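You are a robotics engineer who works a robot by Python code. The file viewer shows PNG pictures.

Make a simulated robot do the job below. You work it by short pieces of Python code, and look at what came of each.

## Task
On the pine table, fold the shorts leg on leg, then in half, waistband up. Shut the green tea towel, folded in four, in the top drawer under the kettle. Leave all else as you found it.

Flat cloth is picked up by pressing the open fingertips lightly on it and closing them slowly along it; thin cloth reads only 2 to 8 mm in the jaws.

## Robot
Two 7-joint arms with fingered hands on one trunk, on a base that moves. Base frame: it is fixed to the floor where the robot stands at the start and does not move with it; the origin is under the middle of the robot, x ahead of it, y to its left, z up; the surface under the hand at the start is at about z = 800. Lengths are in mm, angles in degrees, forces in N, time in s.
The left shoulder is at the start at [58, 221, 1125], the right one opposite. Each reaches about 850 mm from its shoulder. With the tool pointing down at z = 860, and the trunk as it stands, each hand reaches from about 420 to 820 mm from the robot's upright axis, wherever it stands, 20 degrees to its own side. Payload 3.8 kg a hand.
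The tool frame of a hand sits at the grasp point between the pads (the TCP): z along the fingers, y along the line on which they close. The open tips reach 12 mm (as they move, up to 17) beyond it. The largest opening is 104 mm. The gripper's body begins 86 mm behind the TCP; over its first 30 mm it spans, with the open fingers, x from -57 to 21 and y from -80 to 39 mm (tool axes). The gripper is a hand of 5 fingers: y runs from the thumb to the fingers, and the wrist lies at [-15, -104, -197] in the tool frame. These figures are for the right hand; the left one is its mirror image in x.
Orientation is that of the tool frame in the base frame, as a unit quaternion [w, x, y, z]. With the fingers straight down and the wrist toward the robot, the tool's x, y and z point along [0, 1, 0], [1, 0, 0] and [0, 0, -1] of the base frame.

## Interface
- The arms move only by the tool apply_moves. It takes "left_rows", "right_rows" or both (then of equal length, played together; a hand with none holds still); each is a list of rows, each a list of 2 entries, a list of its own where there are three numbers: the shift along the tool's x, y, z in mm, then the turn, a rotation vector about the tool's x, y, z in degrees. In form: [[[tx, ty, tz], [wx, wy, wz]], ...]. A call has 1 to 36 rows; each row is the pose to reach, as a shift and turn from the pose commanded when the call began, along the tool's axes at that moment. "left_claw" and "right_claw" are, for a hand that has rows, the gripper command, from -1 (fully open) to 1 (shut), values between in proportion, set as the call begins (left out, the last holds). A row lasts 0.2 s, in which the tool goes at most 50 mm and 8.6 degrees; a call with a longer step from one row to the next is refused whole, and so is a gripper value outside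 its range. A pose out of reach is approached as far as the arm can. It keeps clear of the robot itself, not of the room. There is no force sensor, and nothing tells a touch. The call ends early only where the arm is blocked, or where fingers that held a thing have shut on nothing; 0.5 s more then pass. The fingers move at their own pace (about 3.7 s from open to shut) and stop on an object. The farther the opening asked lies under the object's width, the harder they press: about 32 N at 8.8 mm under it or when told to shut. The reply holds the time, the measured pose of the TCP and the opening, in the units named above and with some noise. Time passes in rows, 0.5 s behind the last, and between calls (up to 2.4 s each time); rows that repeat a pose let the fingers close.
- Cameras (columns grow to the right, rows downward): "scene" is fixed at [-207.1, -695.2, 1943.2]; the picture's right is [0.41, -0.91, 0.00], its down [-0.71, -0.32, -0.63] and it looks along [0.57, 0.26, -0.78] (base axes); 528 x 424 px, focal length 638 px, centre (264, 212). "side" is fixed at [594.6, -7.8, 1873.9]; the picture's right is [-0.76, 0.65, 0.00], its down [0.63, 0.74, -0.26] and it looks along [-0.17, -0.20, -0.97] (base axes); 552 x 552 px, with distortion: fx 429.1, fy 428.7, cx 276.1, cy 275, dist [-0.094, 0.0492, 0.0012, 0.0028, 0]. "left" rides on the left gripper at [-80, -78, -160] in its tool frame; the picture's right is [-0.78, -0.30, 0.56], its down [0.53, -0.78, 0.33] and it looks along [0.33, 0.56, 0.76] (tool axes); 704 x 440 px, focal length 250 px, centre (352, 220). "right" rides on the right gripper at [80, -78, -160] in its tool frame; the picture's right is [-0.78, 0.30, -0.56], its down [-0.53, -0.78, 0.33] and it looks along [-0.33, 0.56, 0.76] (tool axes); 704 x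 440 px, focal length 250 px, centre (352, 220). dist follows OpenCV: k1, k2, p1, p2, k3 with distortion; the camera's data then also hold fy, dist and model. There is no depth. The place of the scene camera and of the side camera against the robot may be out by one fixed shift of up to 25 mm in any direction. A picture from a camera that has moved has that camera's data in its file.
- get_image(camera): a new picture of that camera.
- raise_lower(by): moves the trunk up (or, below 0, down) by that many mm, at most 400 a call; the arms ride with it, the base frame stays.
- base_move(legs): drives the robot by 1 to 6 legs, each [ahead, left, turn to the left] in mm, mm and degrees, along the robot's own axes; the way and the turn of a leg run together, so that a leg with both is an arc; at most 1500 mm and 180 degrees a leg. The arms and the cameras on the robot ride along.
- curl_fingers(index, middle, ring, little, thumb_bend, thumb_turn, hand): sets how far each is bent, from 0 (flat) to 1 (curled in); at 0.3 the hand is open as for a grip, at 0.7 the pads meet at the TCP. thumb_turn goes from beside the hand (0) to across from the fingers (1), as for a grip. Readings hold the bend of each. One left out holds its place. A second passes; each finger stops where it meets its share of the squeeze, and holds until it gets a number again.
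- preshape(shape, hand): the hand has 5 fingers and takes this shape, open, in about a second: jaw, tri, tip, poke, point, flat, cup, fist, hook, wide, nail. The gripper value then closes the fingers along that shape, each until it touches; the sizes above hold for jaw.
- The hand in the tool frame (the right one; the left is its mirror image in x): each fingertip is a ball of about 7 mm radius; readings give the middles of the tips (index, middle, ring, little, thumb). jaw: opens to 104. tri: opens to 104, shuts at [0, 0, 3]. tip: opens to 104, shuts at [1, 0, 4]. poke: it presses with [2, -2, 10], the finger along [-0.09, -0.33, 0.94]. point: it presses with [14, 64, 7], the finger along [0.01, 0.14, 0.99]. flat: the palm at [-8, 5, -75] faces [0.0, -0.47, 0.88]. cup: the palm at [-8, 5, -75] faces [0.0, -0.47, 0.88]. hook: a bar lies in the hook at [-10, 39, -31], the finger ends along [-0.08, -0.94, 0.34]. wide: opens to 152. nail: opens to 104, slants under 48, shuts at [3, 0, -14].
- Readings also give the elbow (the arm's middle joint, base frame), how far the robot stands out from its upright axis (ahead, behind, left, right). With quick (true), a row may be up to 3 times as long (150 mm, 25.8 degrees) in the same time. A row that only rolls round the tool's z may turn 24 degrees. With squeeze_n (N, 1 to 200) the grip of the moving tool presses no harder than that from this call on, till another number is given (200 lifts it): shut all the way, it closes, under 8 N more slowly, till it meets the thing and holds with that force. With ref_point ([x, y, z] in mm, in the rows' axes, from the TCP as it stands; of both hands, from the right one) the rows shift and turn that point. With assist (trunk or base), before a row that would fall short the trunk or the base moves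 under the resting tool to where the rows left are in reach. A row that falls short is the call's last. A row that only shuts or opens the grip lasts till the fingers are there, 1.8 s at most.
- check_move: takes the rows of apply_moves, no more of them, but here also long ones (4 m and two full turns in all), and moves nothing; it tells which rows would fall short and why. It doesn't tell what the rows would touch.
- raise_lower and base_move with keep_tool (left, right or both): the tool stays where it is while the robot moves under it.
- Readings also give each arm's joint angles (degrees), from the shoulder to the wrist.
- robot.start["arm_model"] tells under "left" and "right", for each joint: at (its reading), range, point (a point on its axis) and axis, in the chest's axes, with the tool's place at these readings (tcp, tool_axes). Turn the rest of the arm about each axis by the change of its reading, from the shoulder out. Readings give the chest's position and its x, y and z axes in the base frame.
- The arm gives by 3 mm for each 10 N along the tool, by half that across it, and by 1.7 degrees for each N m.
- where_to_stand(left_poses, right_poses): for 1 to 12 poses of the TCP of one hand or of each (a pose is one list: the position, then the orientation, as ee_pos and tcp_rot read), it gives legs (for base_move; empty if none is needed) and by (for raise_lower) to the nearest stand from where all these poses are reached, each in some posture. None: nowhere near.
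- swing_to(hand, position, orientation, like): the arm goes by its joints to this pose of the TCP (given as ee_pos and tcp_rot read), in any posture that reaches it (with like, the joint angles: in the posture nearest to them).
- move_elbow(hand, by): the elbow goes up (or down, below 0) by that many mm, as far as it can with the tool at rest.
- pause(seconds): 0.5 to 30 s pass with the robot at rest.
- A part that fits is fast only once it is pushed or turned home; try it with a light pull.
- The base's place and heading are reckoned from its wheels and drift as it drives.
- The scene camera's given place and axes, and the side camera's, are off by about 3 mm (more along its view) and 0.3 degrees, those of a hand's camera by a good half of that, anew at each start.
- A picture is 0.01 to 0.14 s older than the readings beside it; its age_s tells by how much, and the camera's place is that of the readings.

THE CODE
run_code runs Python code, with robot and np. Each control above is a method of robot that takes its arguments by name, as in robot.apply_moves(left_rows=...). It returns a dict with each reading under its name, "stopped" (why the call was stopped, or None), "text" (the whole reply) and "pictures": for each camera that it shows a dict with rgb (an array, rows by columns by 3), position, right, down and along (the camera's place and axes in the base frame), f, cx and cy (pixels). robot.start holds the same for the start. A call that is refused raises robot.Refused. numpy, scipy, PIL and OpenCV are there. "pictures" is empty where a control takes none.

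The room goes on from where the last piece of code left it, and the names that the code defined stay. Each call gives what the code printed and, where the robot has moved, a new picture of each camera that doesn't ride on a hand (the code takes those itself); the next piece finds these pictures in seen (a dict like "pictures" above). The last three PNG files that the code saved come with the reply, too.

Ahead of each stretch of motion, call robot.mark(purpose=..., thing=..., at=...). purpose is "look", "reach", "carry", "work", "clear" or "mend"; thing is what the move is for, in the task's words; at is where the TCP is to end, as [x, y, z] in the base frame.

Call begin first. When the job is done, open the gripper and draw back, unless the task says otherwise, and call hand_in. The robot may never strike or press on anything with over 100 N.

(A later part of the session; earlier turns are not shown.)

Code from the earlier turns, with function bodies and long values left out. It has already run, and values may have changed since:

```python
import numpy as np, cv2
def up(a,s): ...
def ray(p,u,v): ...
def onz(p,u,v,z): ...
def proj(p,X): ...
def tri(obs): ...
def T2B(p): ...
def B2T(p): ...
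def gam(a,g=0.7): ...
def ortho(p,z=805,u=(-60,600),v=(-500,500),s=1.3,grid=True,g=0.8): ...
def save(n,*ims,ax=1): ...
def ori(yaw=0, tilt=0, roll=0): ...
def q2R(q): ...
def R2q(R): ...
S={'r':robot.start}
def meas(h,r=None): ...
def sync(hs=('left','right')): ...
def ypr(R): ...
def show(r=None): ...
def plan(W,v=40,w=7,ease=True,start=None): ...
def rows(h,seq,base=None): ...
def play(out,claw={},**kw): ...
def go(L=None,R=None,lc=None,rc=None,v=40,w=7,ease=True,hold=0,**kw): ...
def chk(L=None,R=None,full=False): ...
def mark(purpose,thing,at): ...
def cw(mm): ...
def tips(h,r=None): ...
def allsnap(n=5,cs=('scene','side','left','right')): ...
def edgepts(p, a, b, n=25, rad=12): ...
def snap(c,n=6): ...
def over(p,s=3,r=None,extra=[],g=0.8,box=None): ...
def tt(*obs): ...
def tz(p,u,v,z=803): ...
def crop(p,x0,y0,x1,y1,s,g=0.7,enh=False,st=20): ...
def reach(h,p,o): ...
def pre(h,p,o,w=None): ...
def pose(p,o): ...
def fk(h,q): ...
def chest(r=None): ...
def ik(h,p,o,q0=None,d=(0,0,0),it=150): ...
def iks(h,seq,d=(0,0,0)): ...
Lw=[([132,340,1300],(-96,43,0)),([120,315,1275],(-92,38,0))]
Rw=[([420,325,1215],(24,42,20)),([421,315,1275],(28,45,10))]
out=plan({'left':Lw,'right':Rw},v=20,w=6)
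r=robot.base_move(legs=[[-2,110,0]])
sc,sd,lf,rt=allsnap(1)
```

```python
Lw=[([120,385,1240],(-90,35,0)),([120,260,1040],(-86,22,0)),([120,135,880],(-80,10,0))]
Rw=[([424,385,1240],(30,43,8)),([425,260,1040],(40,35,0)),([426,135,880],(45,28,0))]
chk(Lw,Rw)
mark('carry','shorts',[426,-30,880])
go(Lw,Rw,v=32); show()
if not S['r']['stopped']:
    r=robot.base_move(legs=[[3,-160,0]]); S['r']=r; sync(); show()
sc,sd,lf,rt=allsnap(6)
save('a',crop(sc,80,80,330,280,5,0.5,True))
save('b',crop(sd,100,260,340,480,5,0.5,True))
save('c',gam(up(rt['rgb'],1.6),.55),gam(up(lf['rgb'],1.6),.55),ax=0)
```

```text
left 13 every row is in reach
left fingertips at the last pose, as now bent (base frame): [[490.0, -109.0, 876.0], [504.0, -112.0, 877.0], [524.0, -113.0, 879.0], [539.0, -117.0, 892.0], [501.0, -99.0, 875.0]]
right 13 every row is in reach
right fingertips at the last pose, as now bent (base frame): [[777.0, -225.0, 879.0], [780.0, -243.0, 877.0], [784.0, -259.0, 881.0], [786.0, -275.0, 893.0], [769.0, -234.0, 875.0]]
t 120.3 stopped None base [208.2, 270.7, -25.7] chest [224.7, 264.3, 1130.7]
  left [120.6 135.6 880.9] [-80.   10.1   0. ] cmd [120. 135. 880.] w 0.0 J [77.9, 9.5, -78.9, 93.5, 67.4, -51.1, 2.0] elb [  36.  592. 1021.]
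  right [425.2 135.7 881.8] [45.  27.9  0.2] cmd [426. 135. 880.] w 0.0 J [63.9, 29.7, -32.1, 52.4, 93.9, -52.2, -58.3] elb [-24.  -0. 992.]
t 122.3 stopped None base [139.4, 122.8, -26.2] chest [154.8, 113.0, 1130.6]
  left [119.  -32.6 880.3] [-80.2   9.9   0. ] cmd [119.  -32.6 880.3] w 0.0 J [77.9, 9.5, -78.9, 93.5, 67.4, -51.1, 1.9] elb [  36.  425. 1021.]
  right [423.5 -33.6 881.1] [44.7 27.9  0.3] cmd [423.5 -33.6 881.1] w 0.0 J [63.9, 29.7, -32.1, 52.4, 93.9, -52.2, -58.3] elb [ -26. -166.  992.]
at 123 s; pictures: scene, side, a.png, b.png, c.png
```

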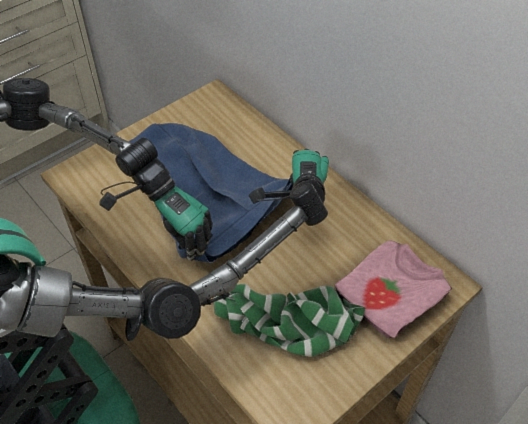

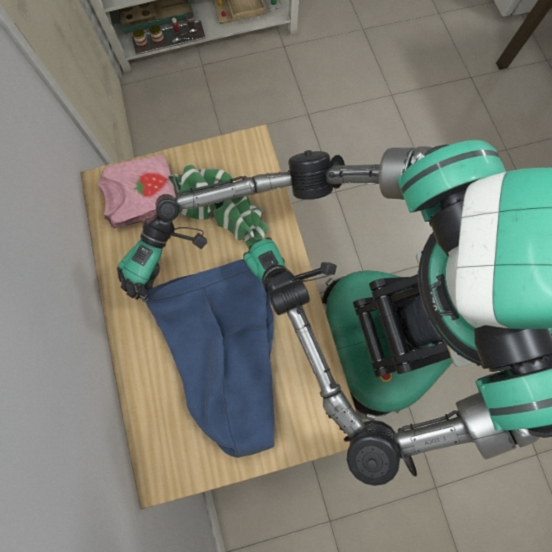

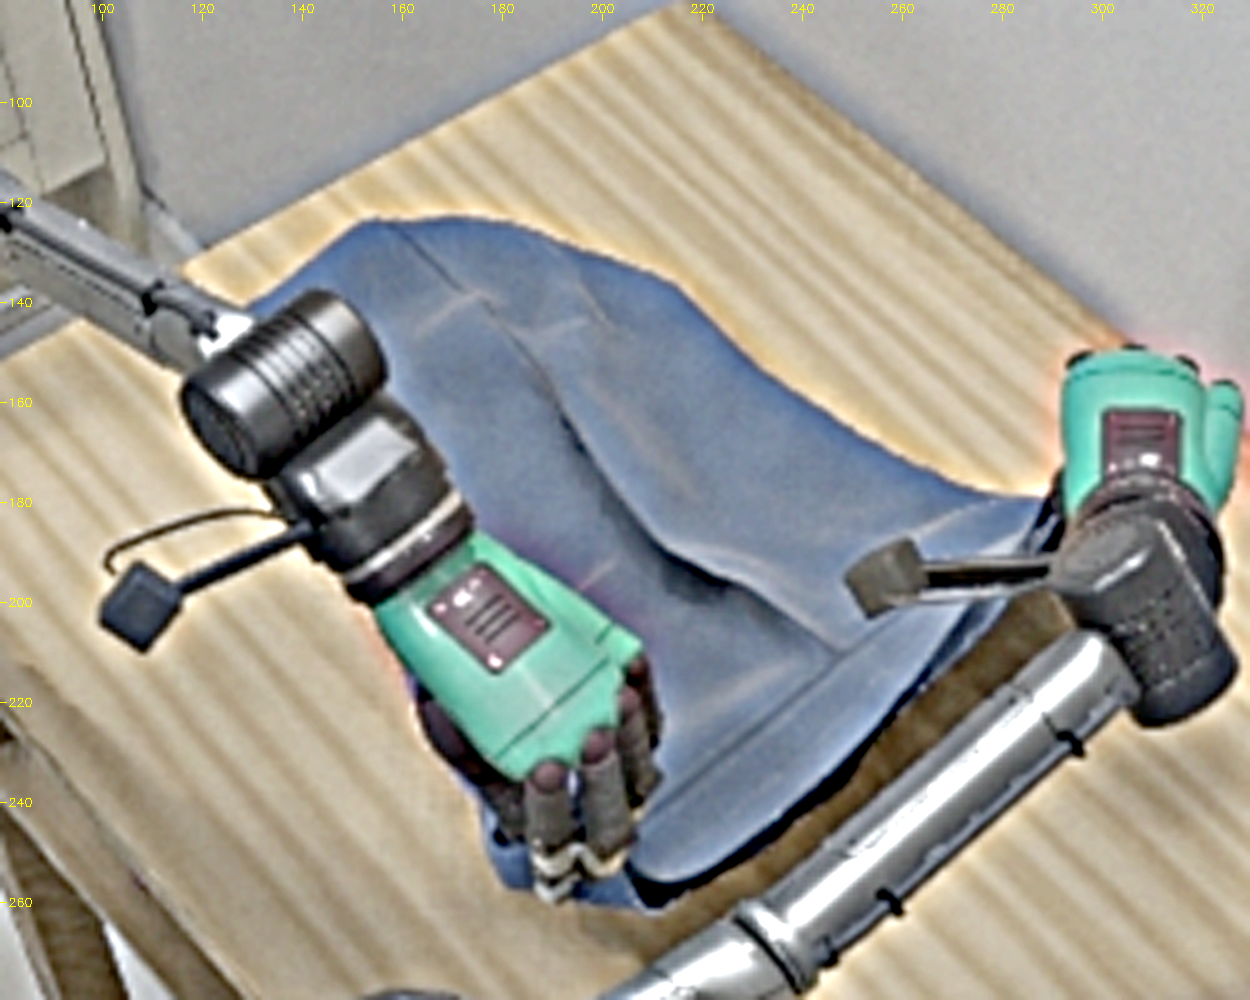

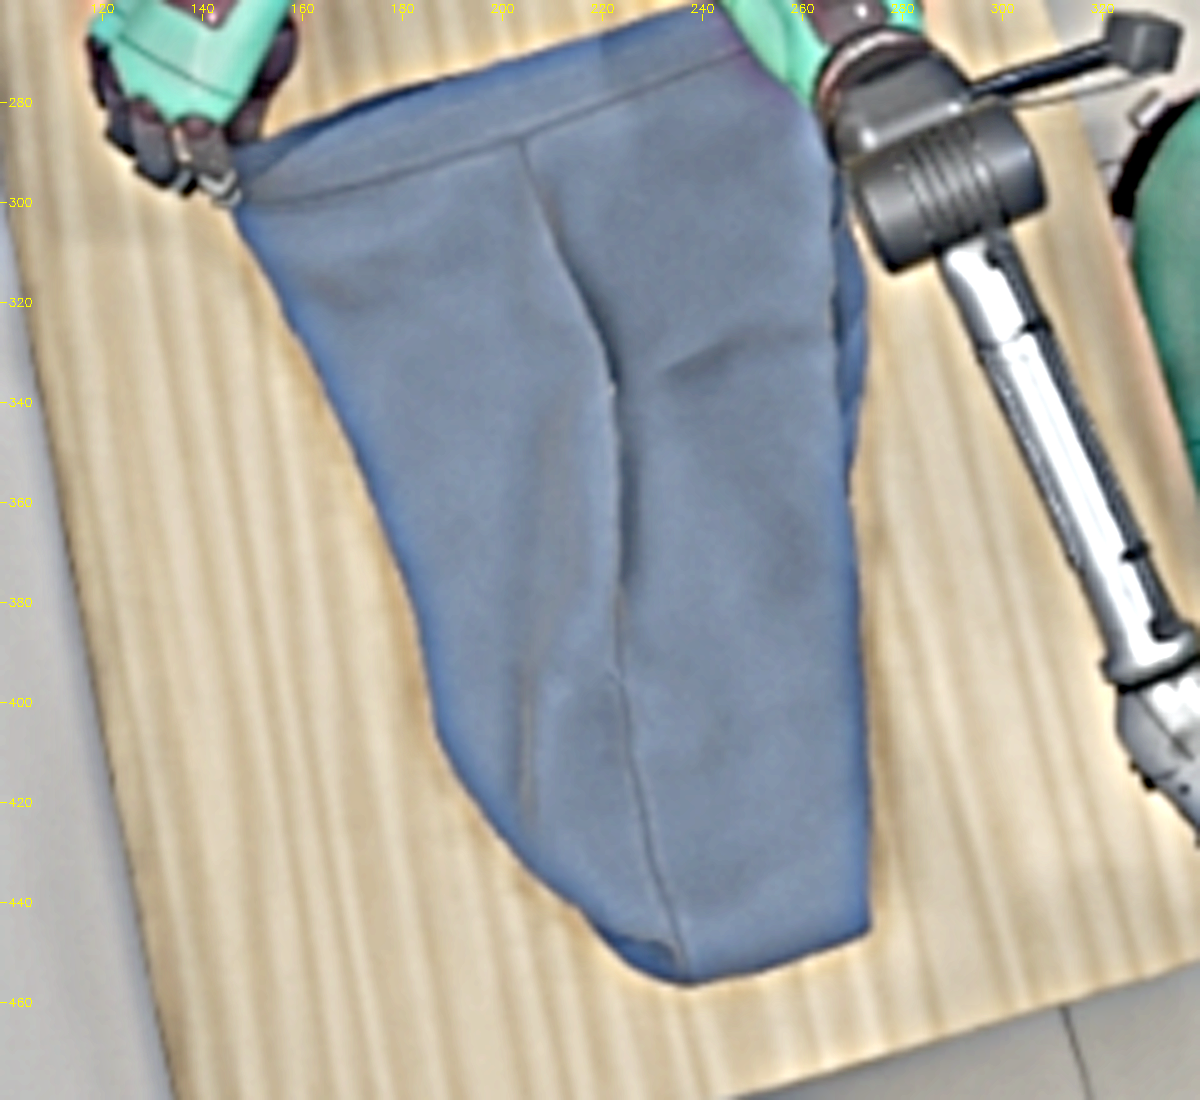

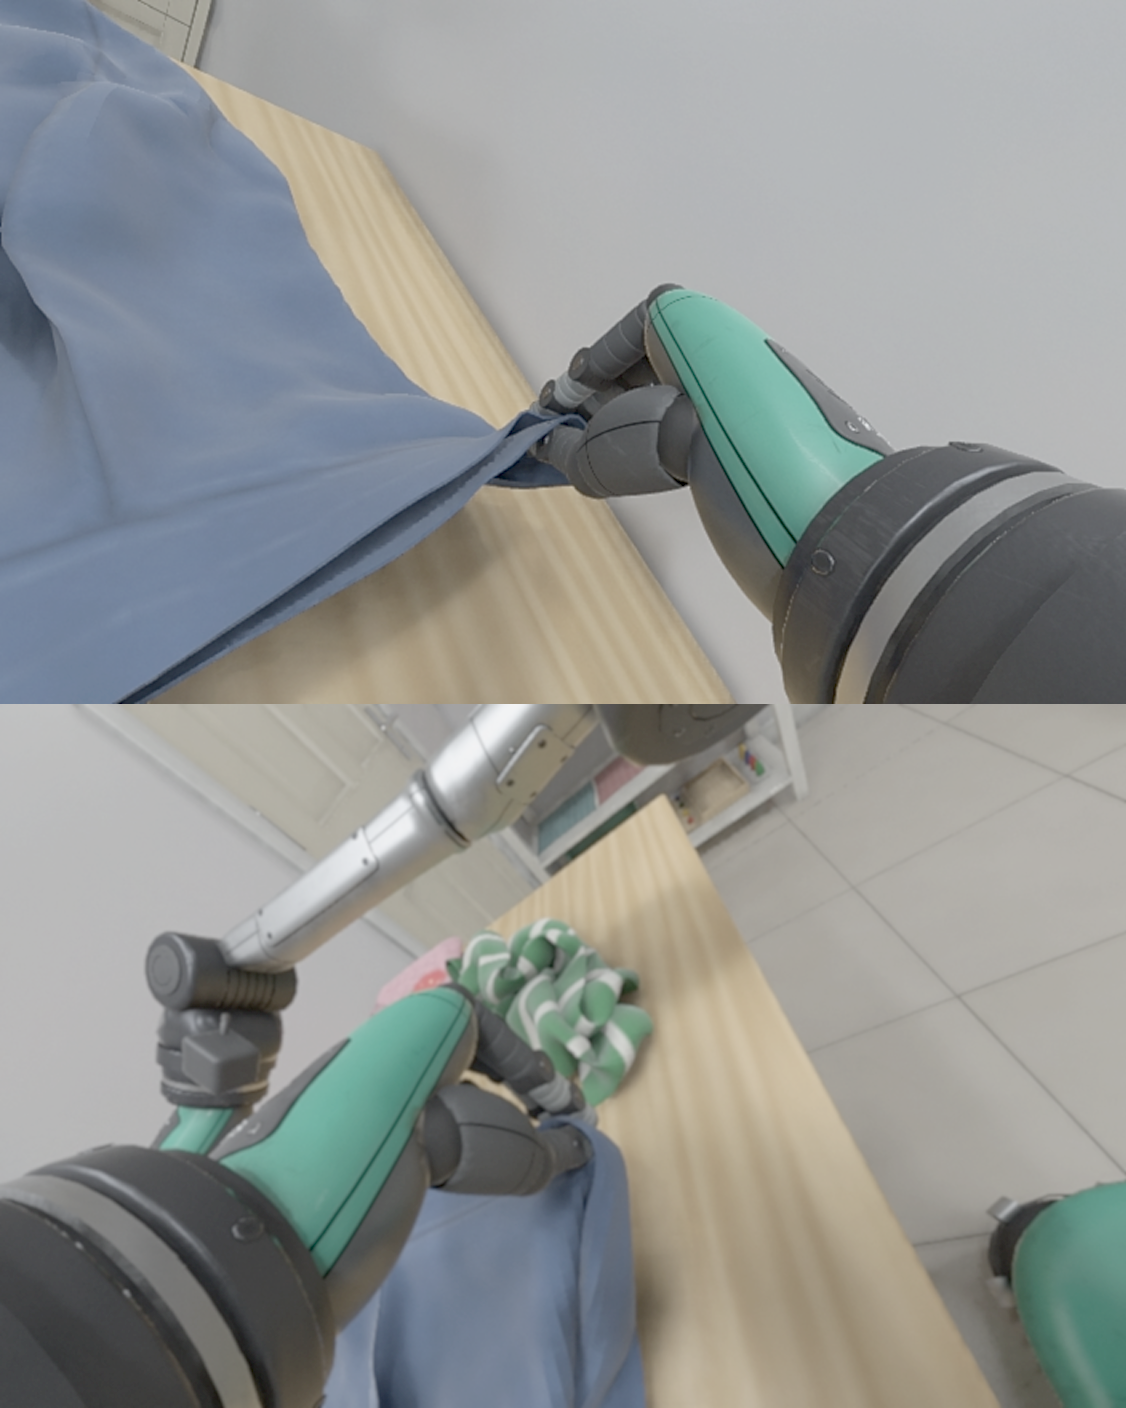

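```python
mark('carry','shorts',[424,-46,824])
go([([117,-46,820],(-80,5,0))],[([424,-46,824],(45,24,0))],v=18)
mark('clear','shorts',[400,60,960])
go([([117,-48,824],),([115,-50,880],(-75,5,0))],[([425,-48,828],),([428,-52,885],(42,22,0))],lc=cw(50),rc=cw(50),v=[1.2,22],ease=False); show()
Lw=[([120,150,960],(-60,5,0)),([150,420,950],(-45,5,0))]
Rw=[([380,20,960],(35,15,0)),([300,130,990],(45,10,0))]
chk(Lw,Rw)
mark('reach','shorts',[150,420,950])
go(Lw,Rw,lc=cw(70),rc=cw(70),v=45); show()
sc,sd,lf,rt=allsnap(10)
save('o',ortho(sd,815))
save('a',crop(lf,250,0,704,400,3,0.55,True))
save('b',crop(rt,100,0,500,400,3,0.55,True))
```

```text
t 127.7 stopped None base [139.6, 123.3, -26.2] chest [155.3, 114.7, 1130.5]
  left [114.9 -48.2 880.9] [-75.1   5.1  -0. ] cmd [115. -50. 880.] w 50.5 J [80.3, 3.5, -80.1, 89.9, 62.8, -56.7, 11.4] elb [  40.  396. 1032.]
  right [427.3 -51.5 885.2] [42.1 22.  -0.3] cmd [428. -52. 885.] w 50.4 J [67.6, 30.4, -34.7, 50.9, 87.6, -54.2, -51.5] elb [ -19. -167. 1006.]
left 12 every row is in reach
left fingertips at the last pose, as now bent (base frame): [[650.0, 109.0, 948.0], [666.0, 115.0, 948.0], [682.0, 121.0, 952.0], [697.0, 124.0, 964.0], [633.0, 172.0, 943.0]]
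right 7 every row is in reach
right fingertips at the last pose, as now bent (base frame): [[686.0, -168.0, 991.0], [692.0, -184.0, 991.0], [697.0, -199.0, 995.0], [703.0, -213.0, 1007.0], [628.0, -196.0, 981.0]]
t 131.2 stopped None base [139.5, 123.3, -26.2] chest [155.1, 114.9, 1130.7]
  left [150.5 421.1 949.1] [-45.    4.8  -0.3] cmd [150. 420. 950.] w 68.4 J [70.4, 88.5, -58.1, 126.9, 96.0, -50.9, -7.0] elb [-195.  704. 1122.]
  right [299.  131.3 989.8] [45.  10.1  0.2] cmd [300. 130. 990.] w 68.6 J [73.5, 32.7, -48.0, 94.1, 66.7, -69.6, 1.3] elb [ -13. -174. 1029.]
at 131 s; pictures: scene, side, o.png, a.png, b.png
```

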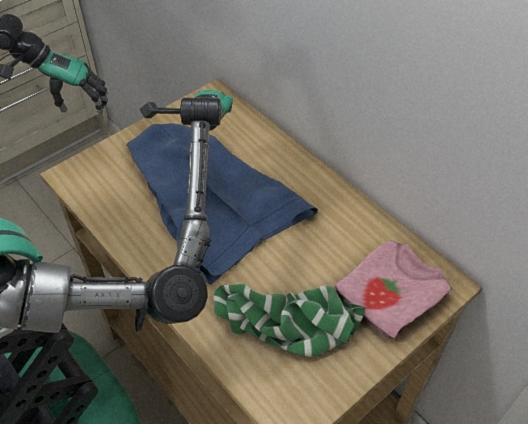

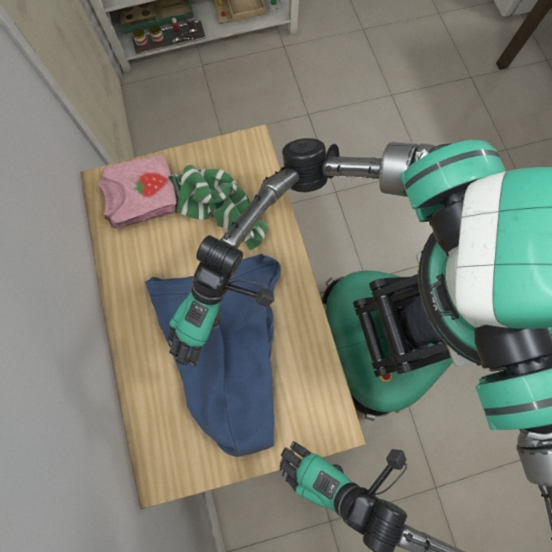

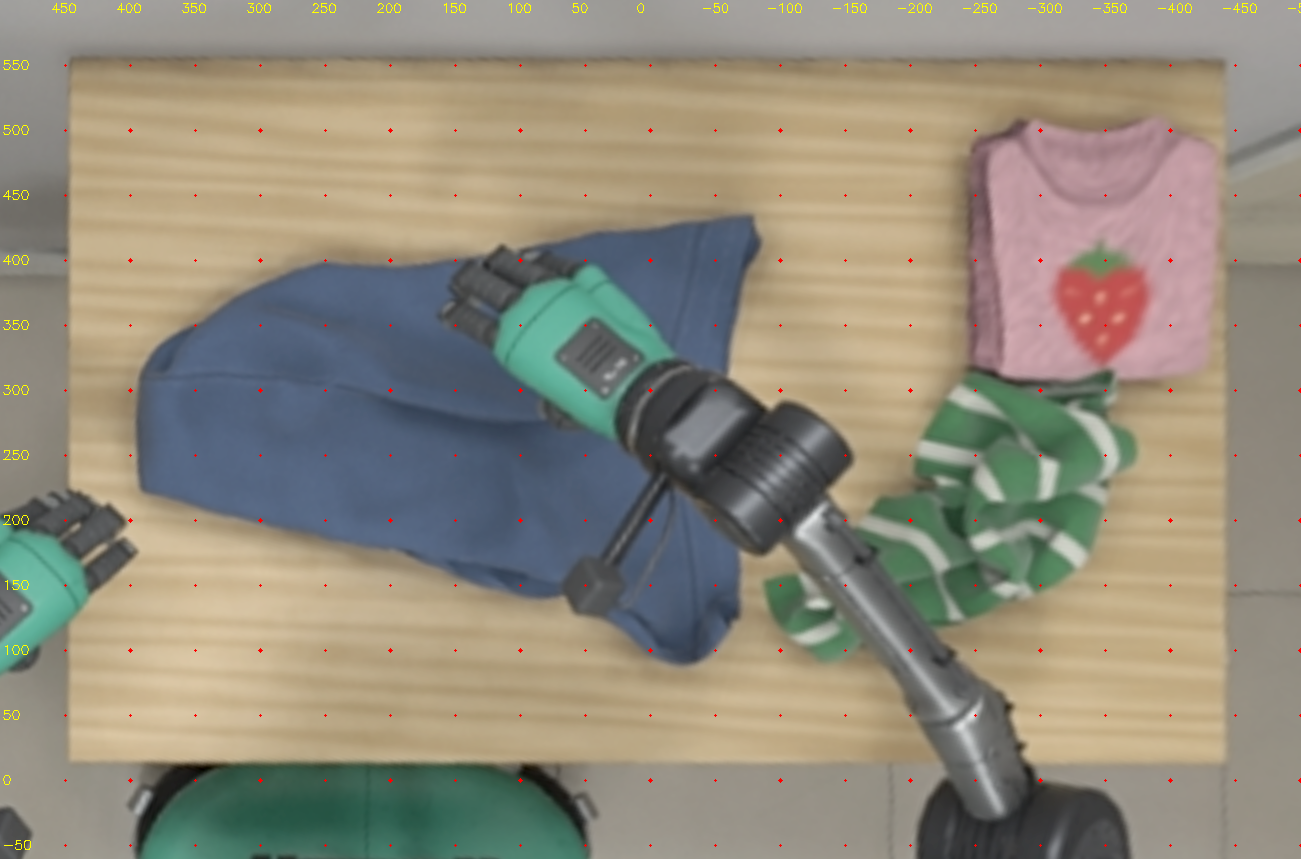

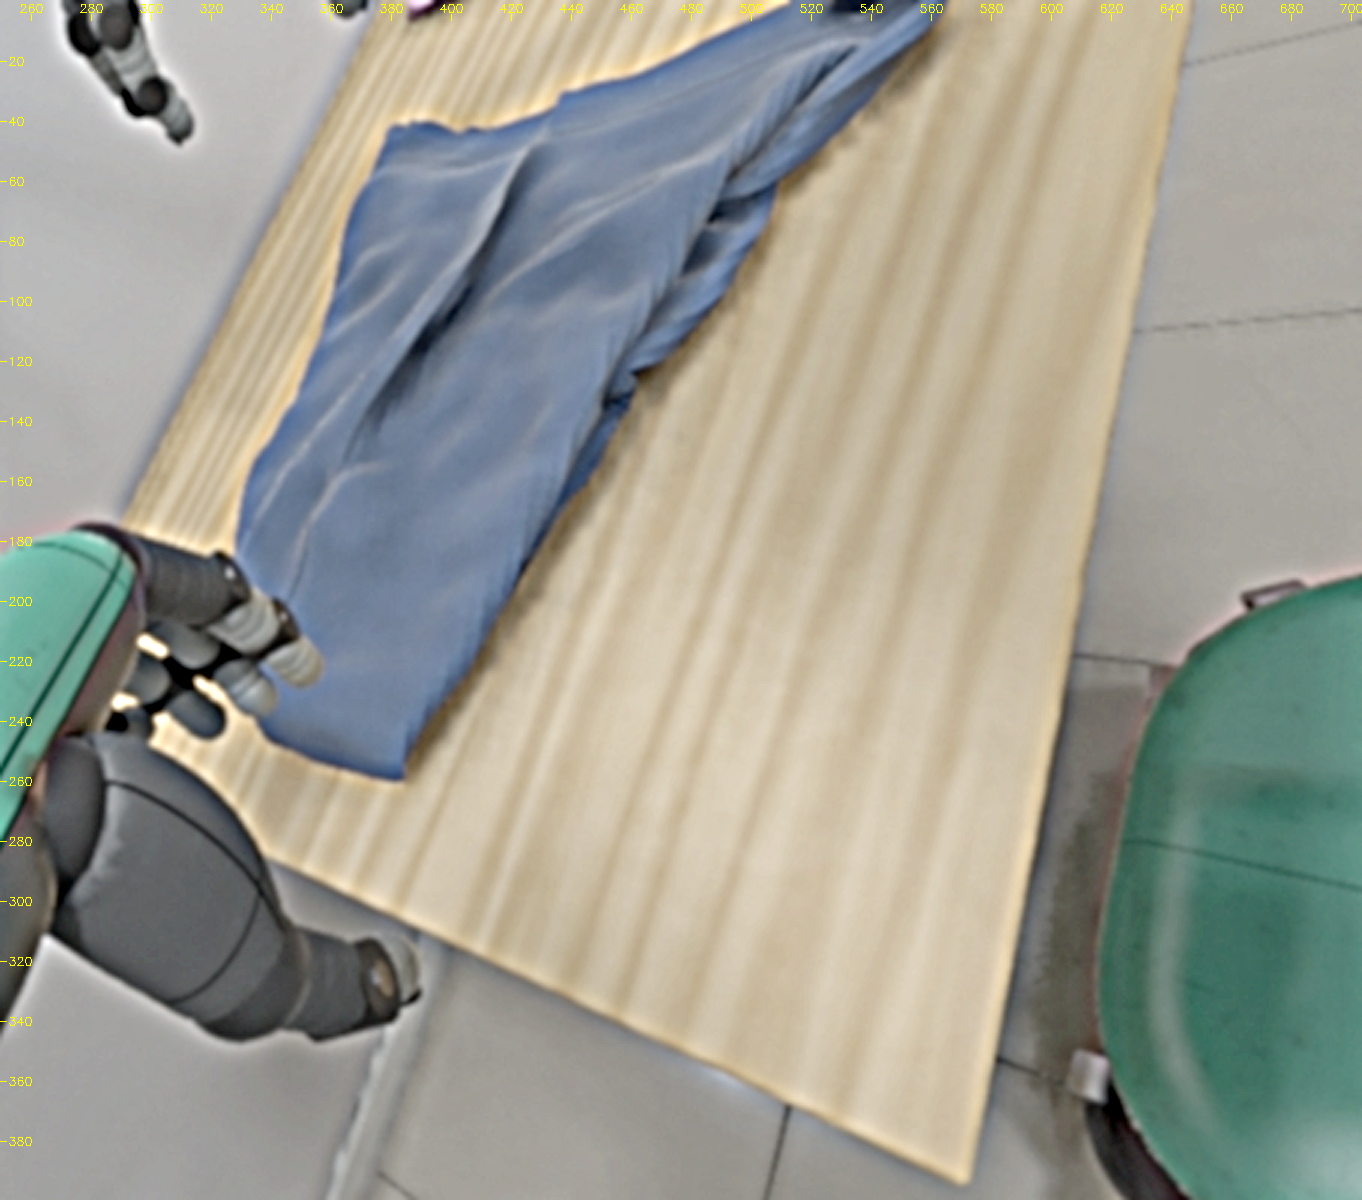

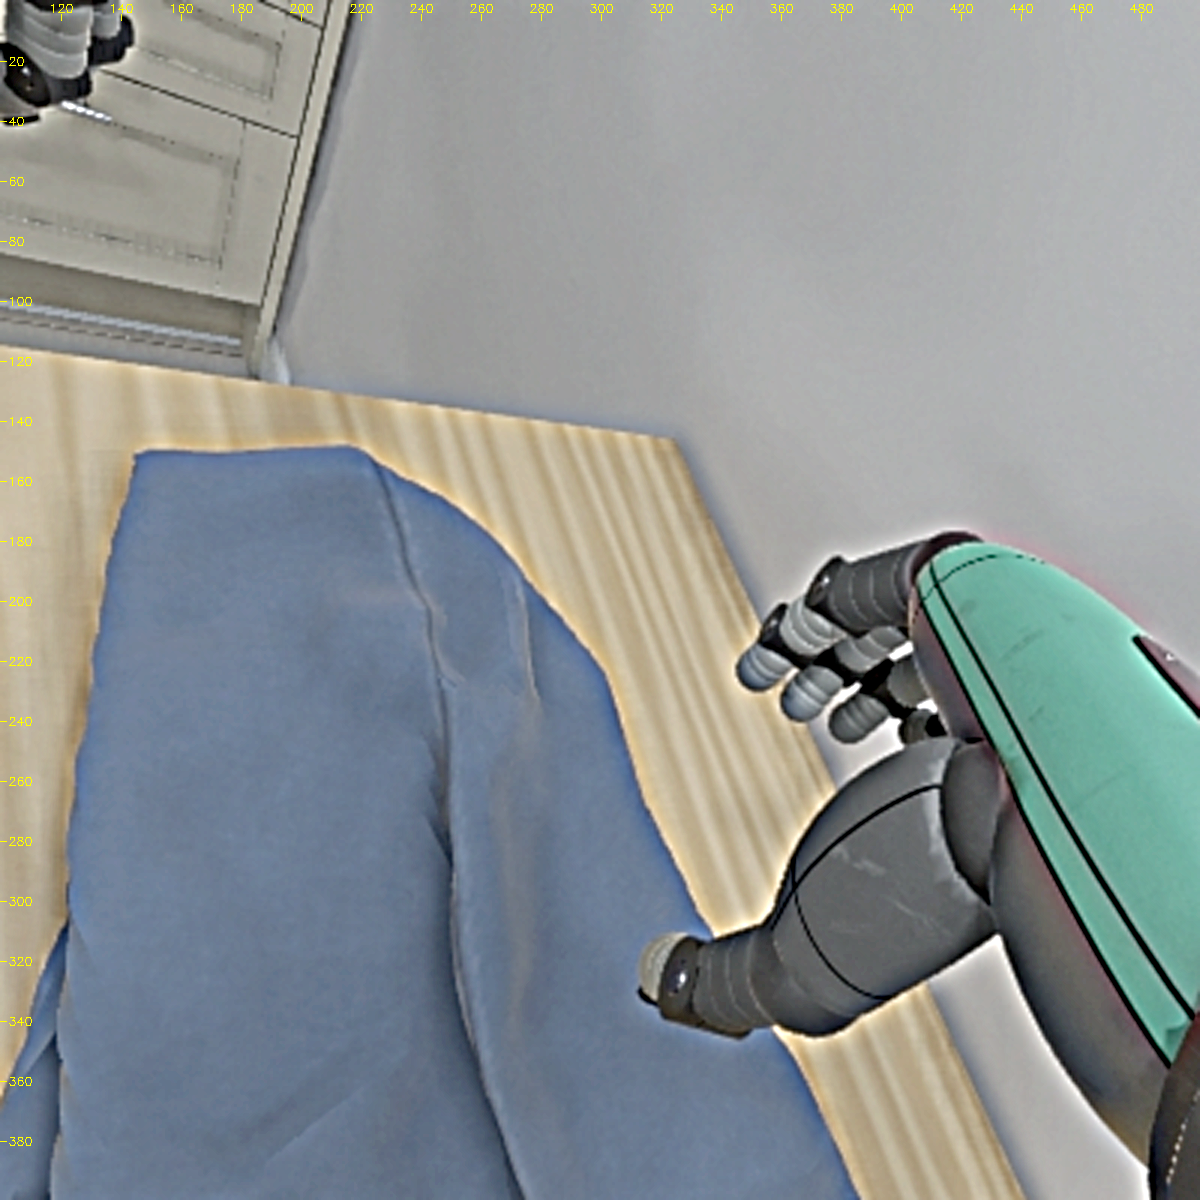

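```python
print(tt((sd,273.5,445.5),(lf,384,259),(rt,144,150)), tt((sd,236,455),(rt,220,149)))
o=(-88,20,0); G=np.array([262,368,823.])
Lw=[(G+[0,22,50],o),(G+[0,8,8],o),(G,o)]
Rw=[([320,0,1000],(35,10,0)),([330,-120,1000],(25,10,0)),([330,-125,1000],)]
chk(Lw+[([262,250,960],(-80,5,0)),([262,50,870],(-70,-5,0))],Rw)
mark('reach','shorts',G)
go(Lw,Rw,v=[42,22,12]); show()
l1=snap('left',3)
mark('work','shorts',[262,50,870])
go([(None,)],None,lc=1,ease=False,hold=1); show(); print(S['r']['left_fingertips'])
l2=snap('left',3)
save('a',crop(l1,250,150,520,400,3,0.55,True),crop(l2,250,150,520,400,3,0.55,True))
```

```text
(array([226.4, 391.5, 798.6]), [4.3, 2.7, 3.0]) (array([315.3, 388.9, 812.3]), [2.6, 2.6])
left 21 left hand would fall short: row 20, 21 (row 20: the arm would meet the other arm; short by 38.0 mm and 2.0 degrees; the last pose is in reach with the trunk moved by -200.0 mm; with assist the robot looks for a place from which the rows are in reach)
left fingertips at the last pose, as now bent (base frame): [[582.0, -283.0, 863.0], [599.0, -284.0, 863.0], [616.0, -286.0, 867.0], [630.0, -291.0, 879.0], [595.0, -199.0, 871.0]]
right 8 every row is in reach
right fingertips at the last pose, as now bent (base frame): [[621.0, -423.0, 1003.0], [621.0, -440.0, 1003.0], [620.0, -456.0, 1007.0], [620.0, -472.0, 1021.0], [537.0, -429.0, 990.0]]
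t 135.3 stopped None base [139.5, 123.3, -26.2] chest [154.2, 115.1, 1130.9]
  left [262.9 370.6 826.2] [-87.8  19.4   0.2] cmd [262. 368. 823.] w 70.4 J [64.6, 47.5, -58.5, 69.1, 123.3, -71.2, -82.7] elb [ -47.  607. 1013.]
  right [ 329.5 -123.4  999.9] [25.1 10.1 -0. ] cmd [ 330. -125. 1000.] w 68.6 J [68.9, 55.0, -37.7, 86.5, 75.4, -67.2, -7.3] elb [ -86. -262. 1052.]
t 138.9 stopped None base [139.6, 123.3, -26.2] chest [155.1, 114.7, 1130.8]
  left [262.7 368.8 822.1] [-88.1  20.3   0.1] cmd [262. 368. 823.] w 0.0 J [64.0, 47.2, -58.3, 68.6, 123.9, -71.2, -83.6] elb [ -48.  606. 1011.]
  right [ 330.1 -123.5  999.5] [25.1 10.1 -0. ] cmd [ 330. -125. 1000.] w 68.6 J [68.9, 55.0, -37.7, 86.5, 75.4, -67.2, -7.3] elb [ -86. -262. 1052.]
[[-7.1, 3.2, 3.7], [9.4, -1.1, 4.4], [27.9, 0.2, 1.0], [43.1, 2.1, -11.4], [-1.1, -9.0, 3.4]]
at 139 s; pictures: scene, side, a.png
```

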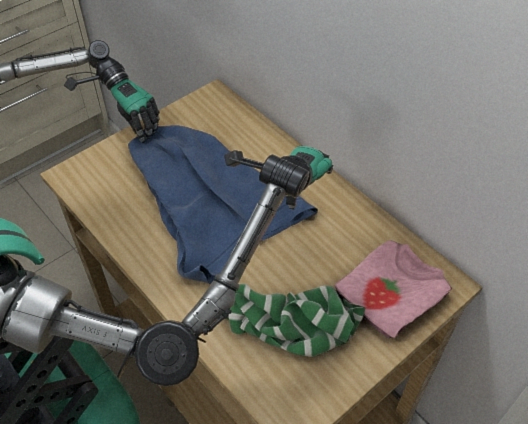

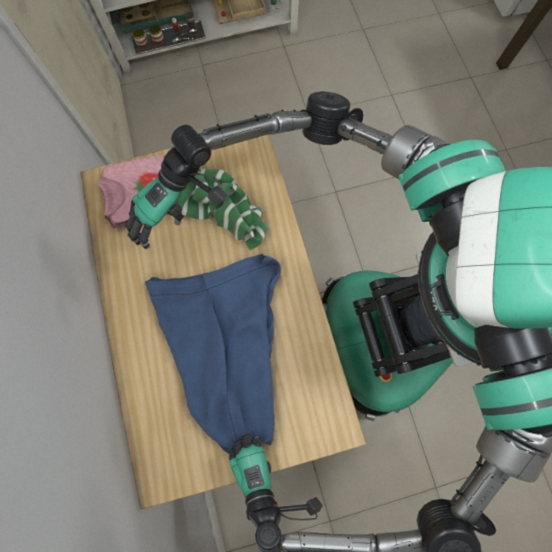

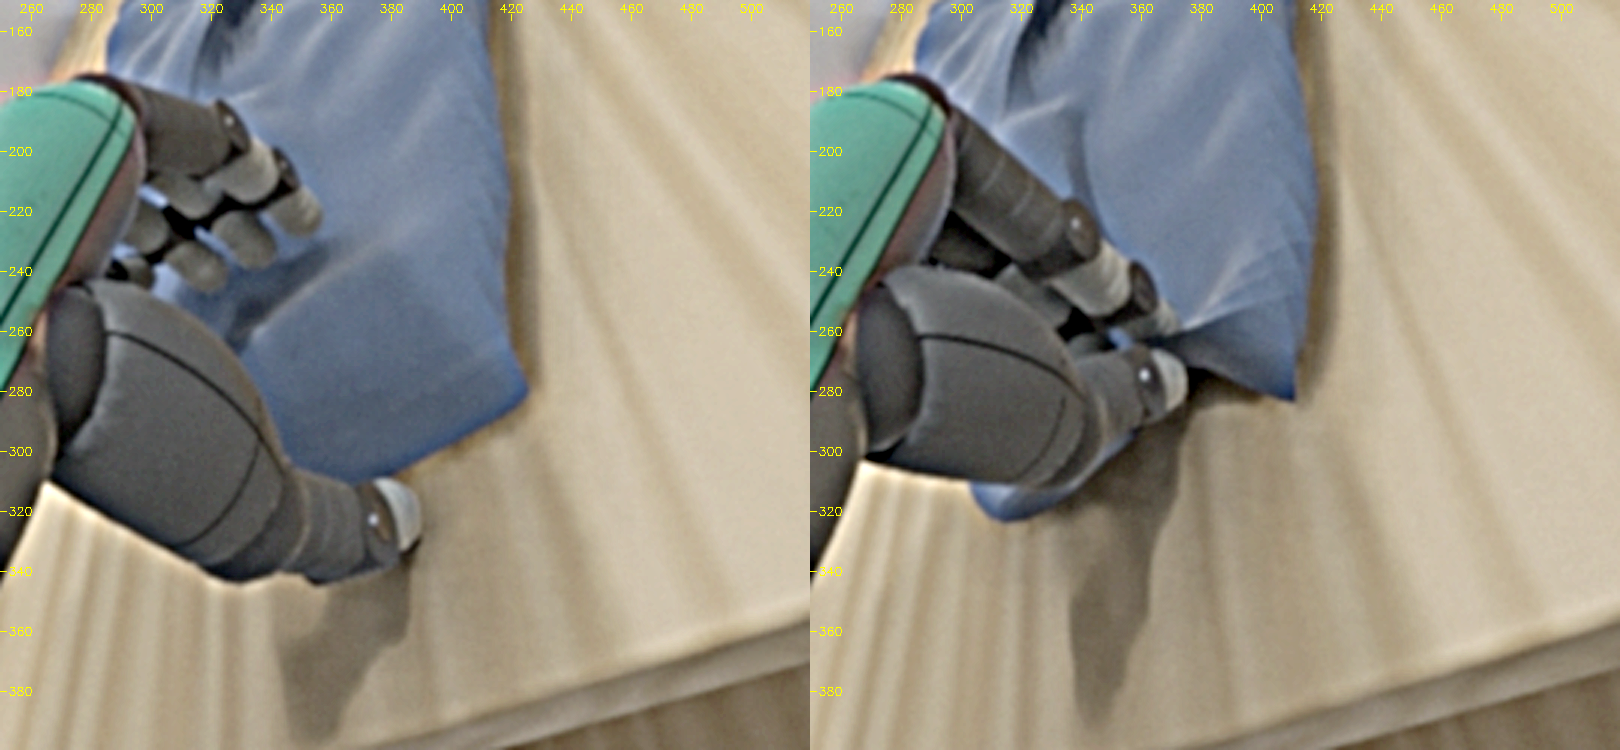

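```python
go([([262,352,880],(-86,15,0)),([262,270,975],(-82,5,0))],None,v=22); show()
sc,sd,lf,rt=allsnap(4)
save('a',crop(lf,250,150,600,440,2.6,0.55,True),crop(sc,100,60,280,240,4,0.55,True))
save('b',crop(rt,0,0,350,300,2.6,0.55,True),crop(sd,150,340,330,490,4,0.55,True))
```

```text
t 141.4 stopped None base [139.5, 123.3, -26.2] chest [155.2, 114.6, 1130.8]
  left [262.5 270.8 974.7] [-82.    5.4  -0.1] cmd [262. 270. 975.] w 0.0 J [87.5, 41.5, -66.5, 84.1, 107.1, -72.0, -42.2] elb [  -0.  581. 1087.]
  right [ 330.  -123.6  999.3] [25.1 10.1 -0. ] cmd [ 330. -125. 1000.] w 68.6 J [68.9, 55.0, -37.7, 86.5, 75.4, -67.2, -7.3] elb [ -86. -262. 1052.]
at 142 s; pictures: scene, side, a.png, b.png
```

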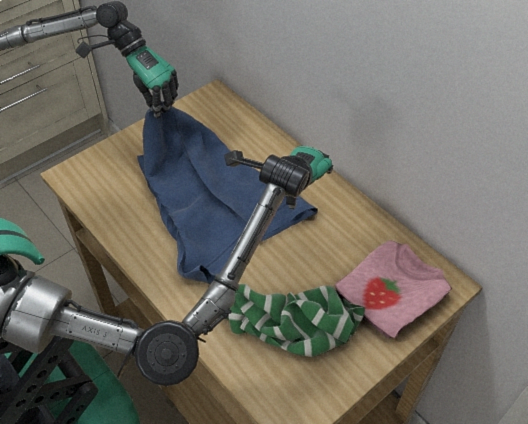

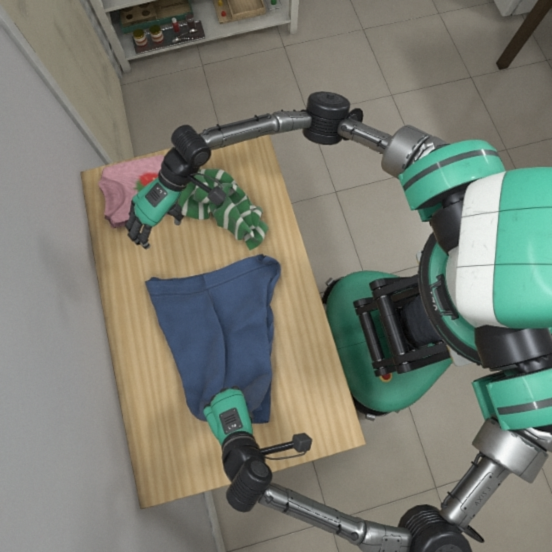

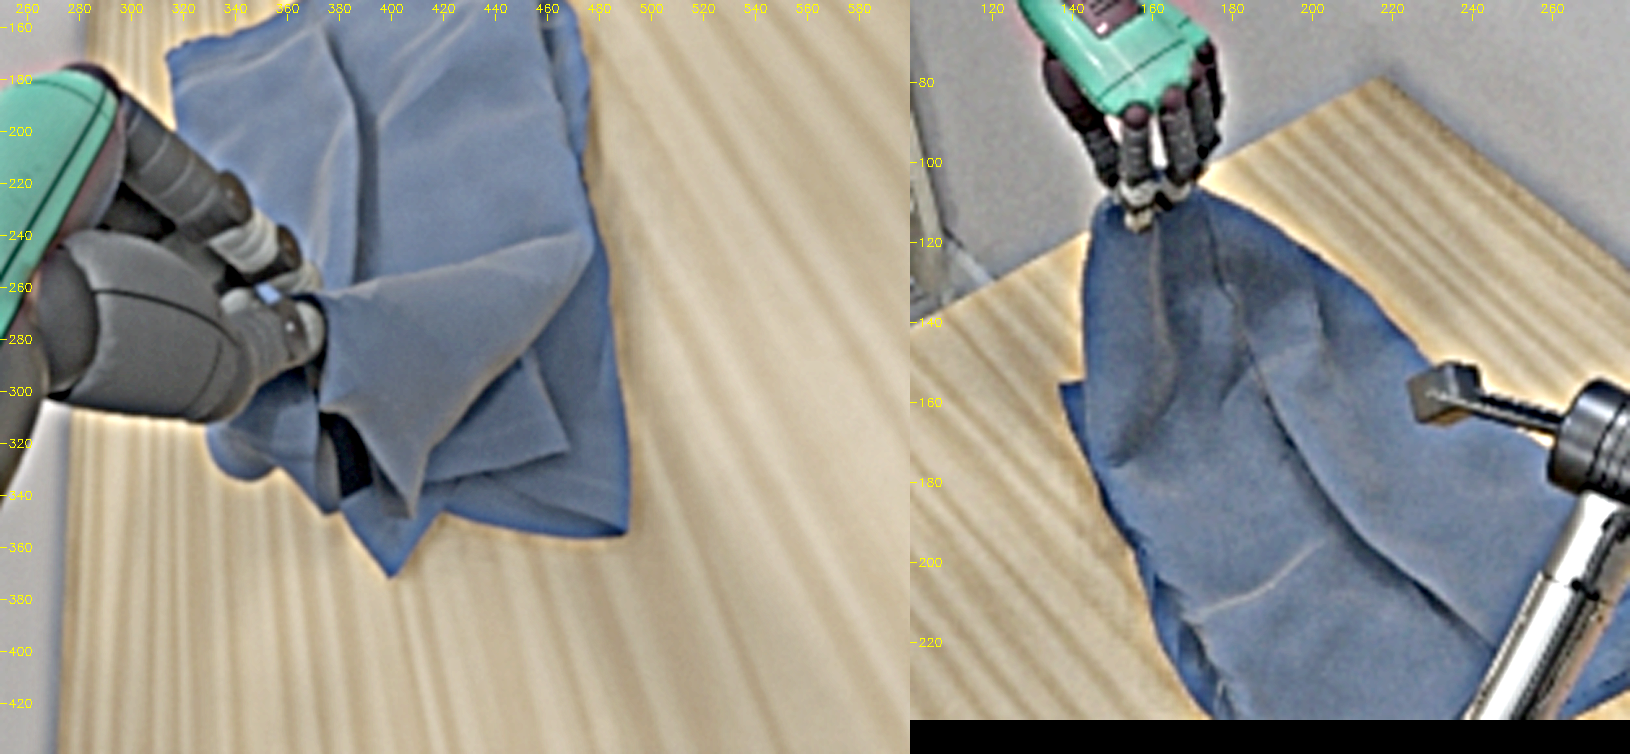

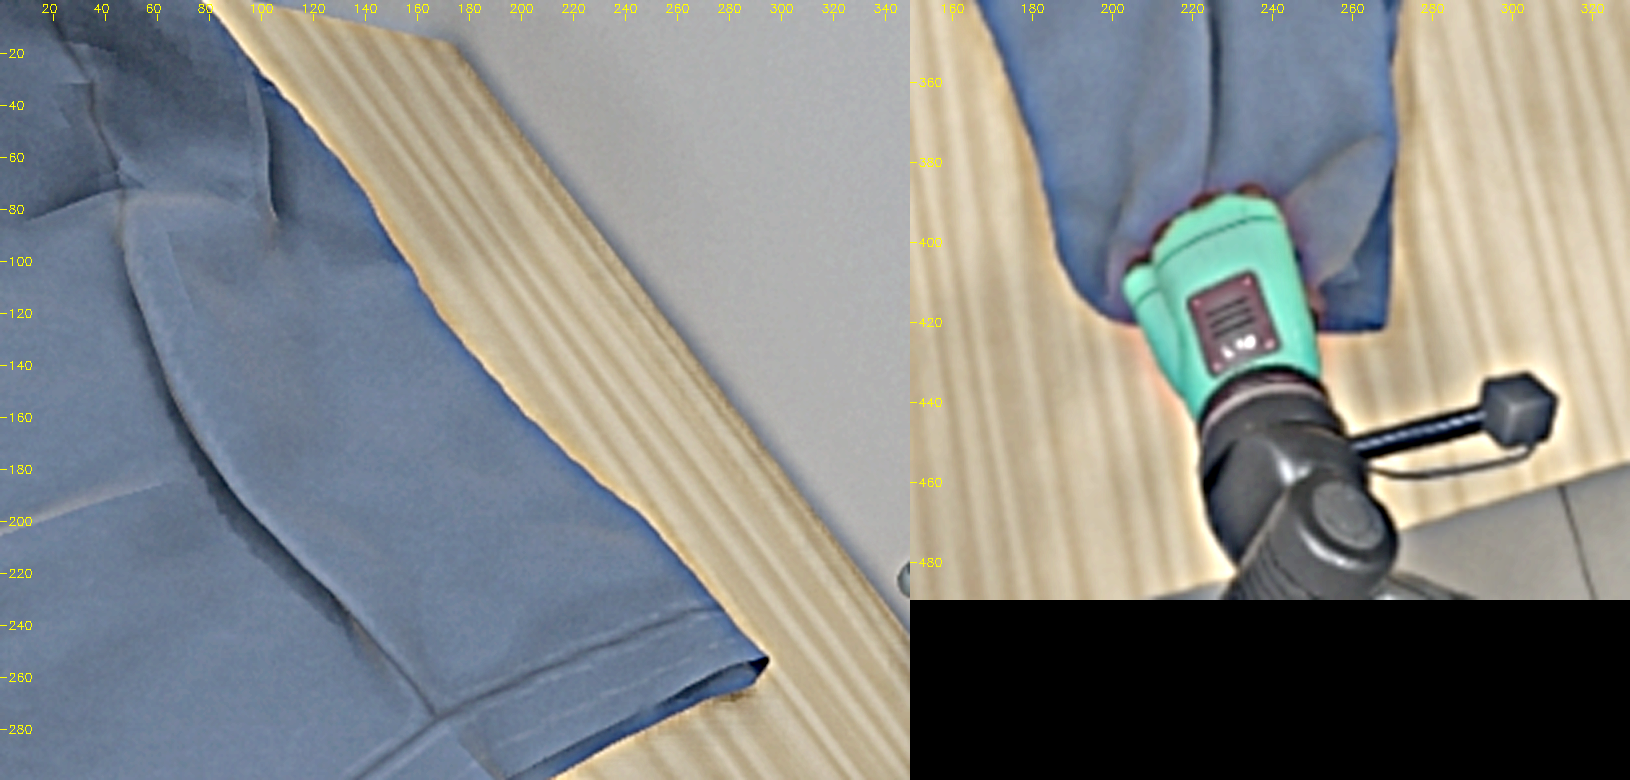

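```python
Lw=[([262,160,960],(-76,-3,0)),([262,60,870],(-70,-8,0))]
chk(Lw)
go(Lw,None,v=25); show()
sc,sd,lf,rt=allsnap(6)
save('a',crop(lf,250,200,620,440,3.5,0.55,True))
save('b',crop(sc,110,100,290,260,5,0.55,True),crop(sd,160,300,310,450,5,0.55,True))
```

```text
left 7 every row is in reach
left fingertips at the last pose, as now bent (base frame): [[588.0, -236.0, 865.0], [607.0, -232.0, 866.0], [623.0, -235.0, 869.0], [638.0, -240.0, 882.0], [595.0, -223.0, 867.0]]
t 144.3 stopped None base [139.6, 123.3, -26.2] chest [155.3, 114.6, 1130.0]
  left [261.9  61.2 870.2] [-69.9  -7.9   0. ] cmd [262.  60. 870.] w 0.0 J [90.5, 4.9, -83.4, 62.2, 85.8, -62.4, -13.3] elb [  51.  401. 1081.]
  right [ 329.9 -123.5  999.6] [25.1 10.1 -0. ] cmd [ 330. -125. 1000.] w 68.6 J [69.0, 55.0, -37.6, 86.5, 75.4, -67.3, -7.2] elb [ -86. -262. 1051.]
at 145 s; pictures: scene, side, a.png, b.png
```

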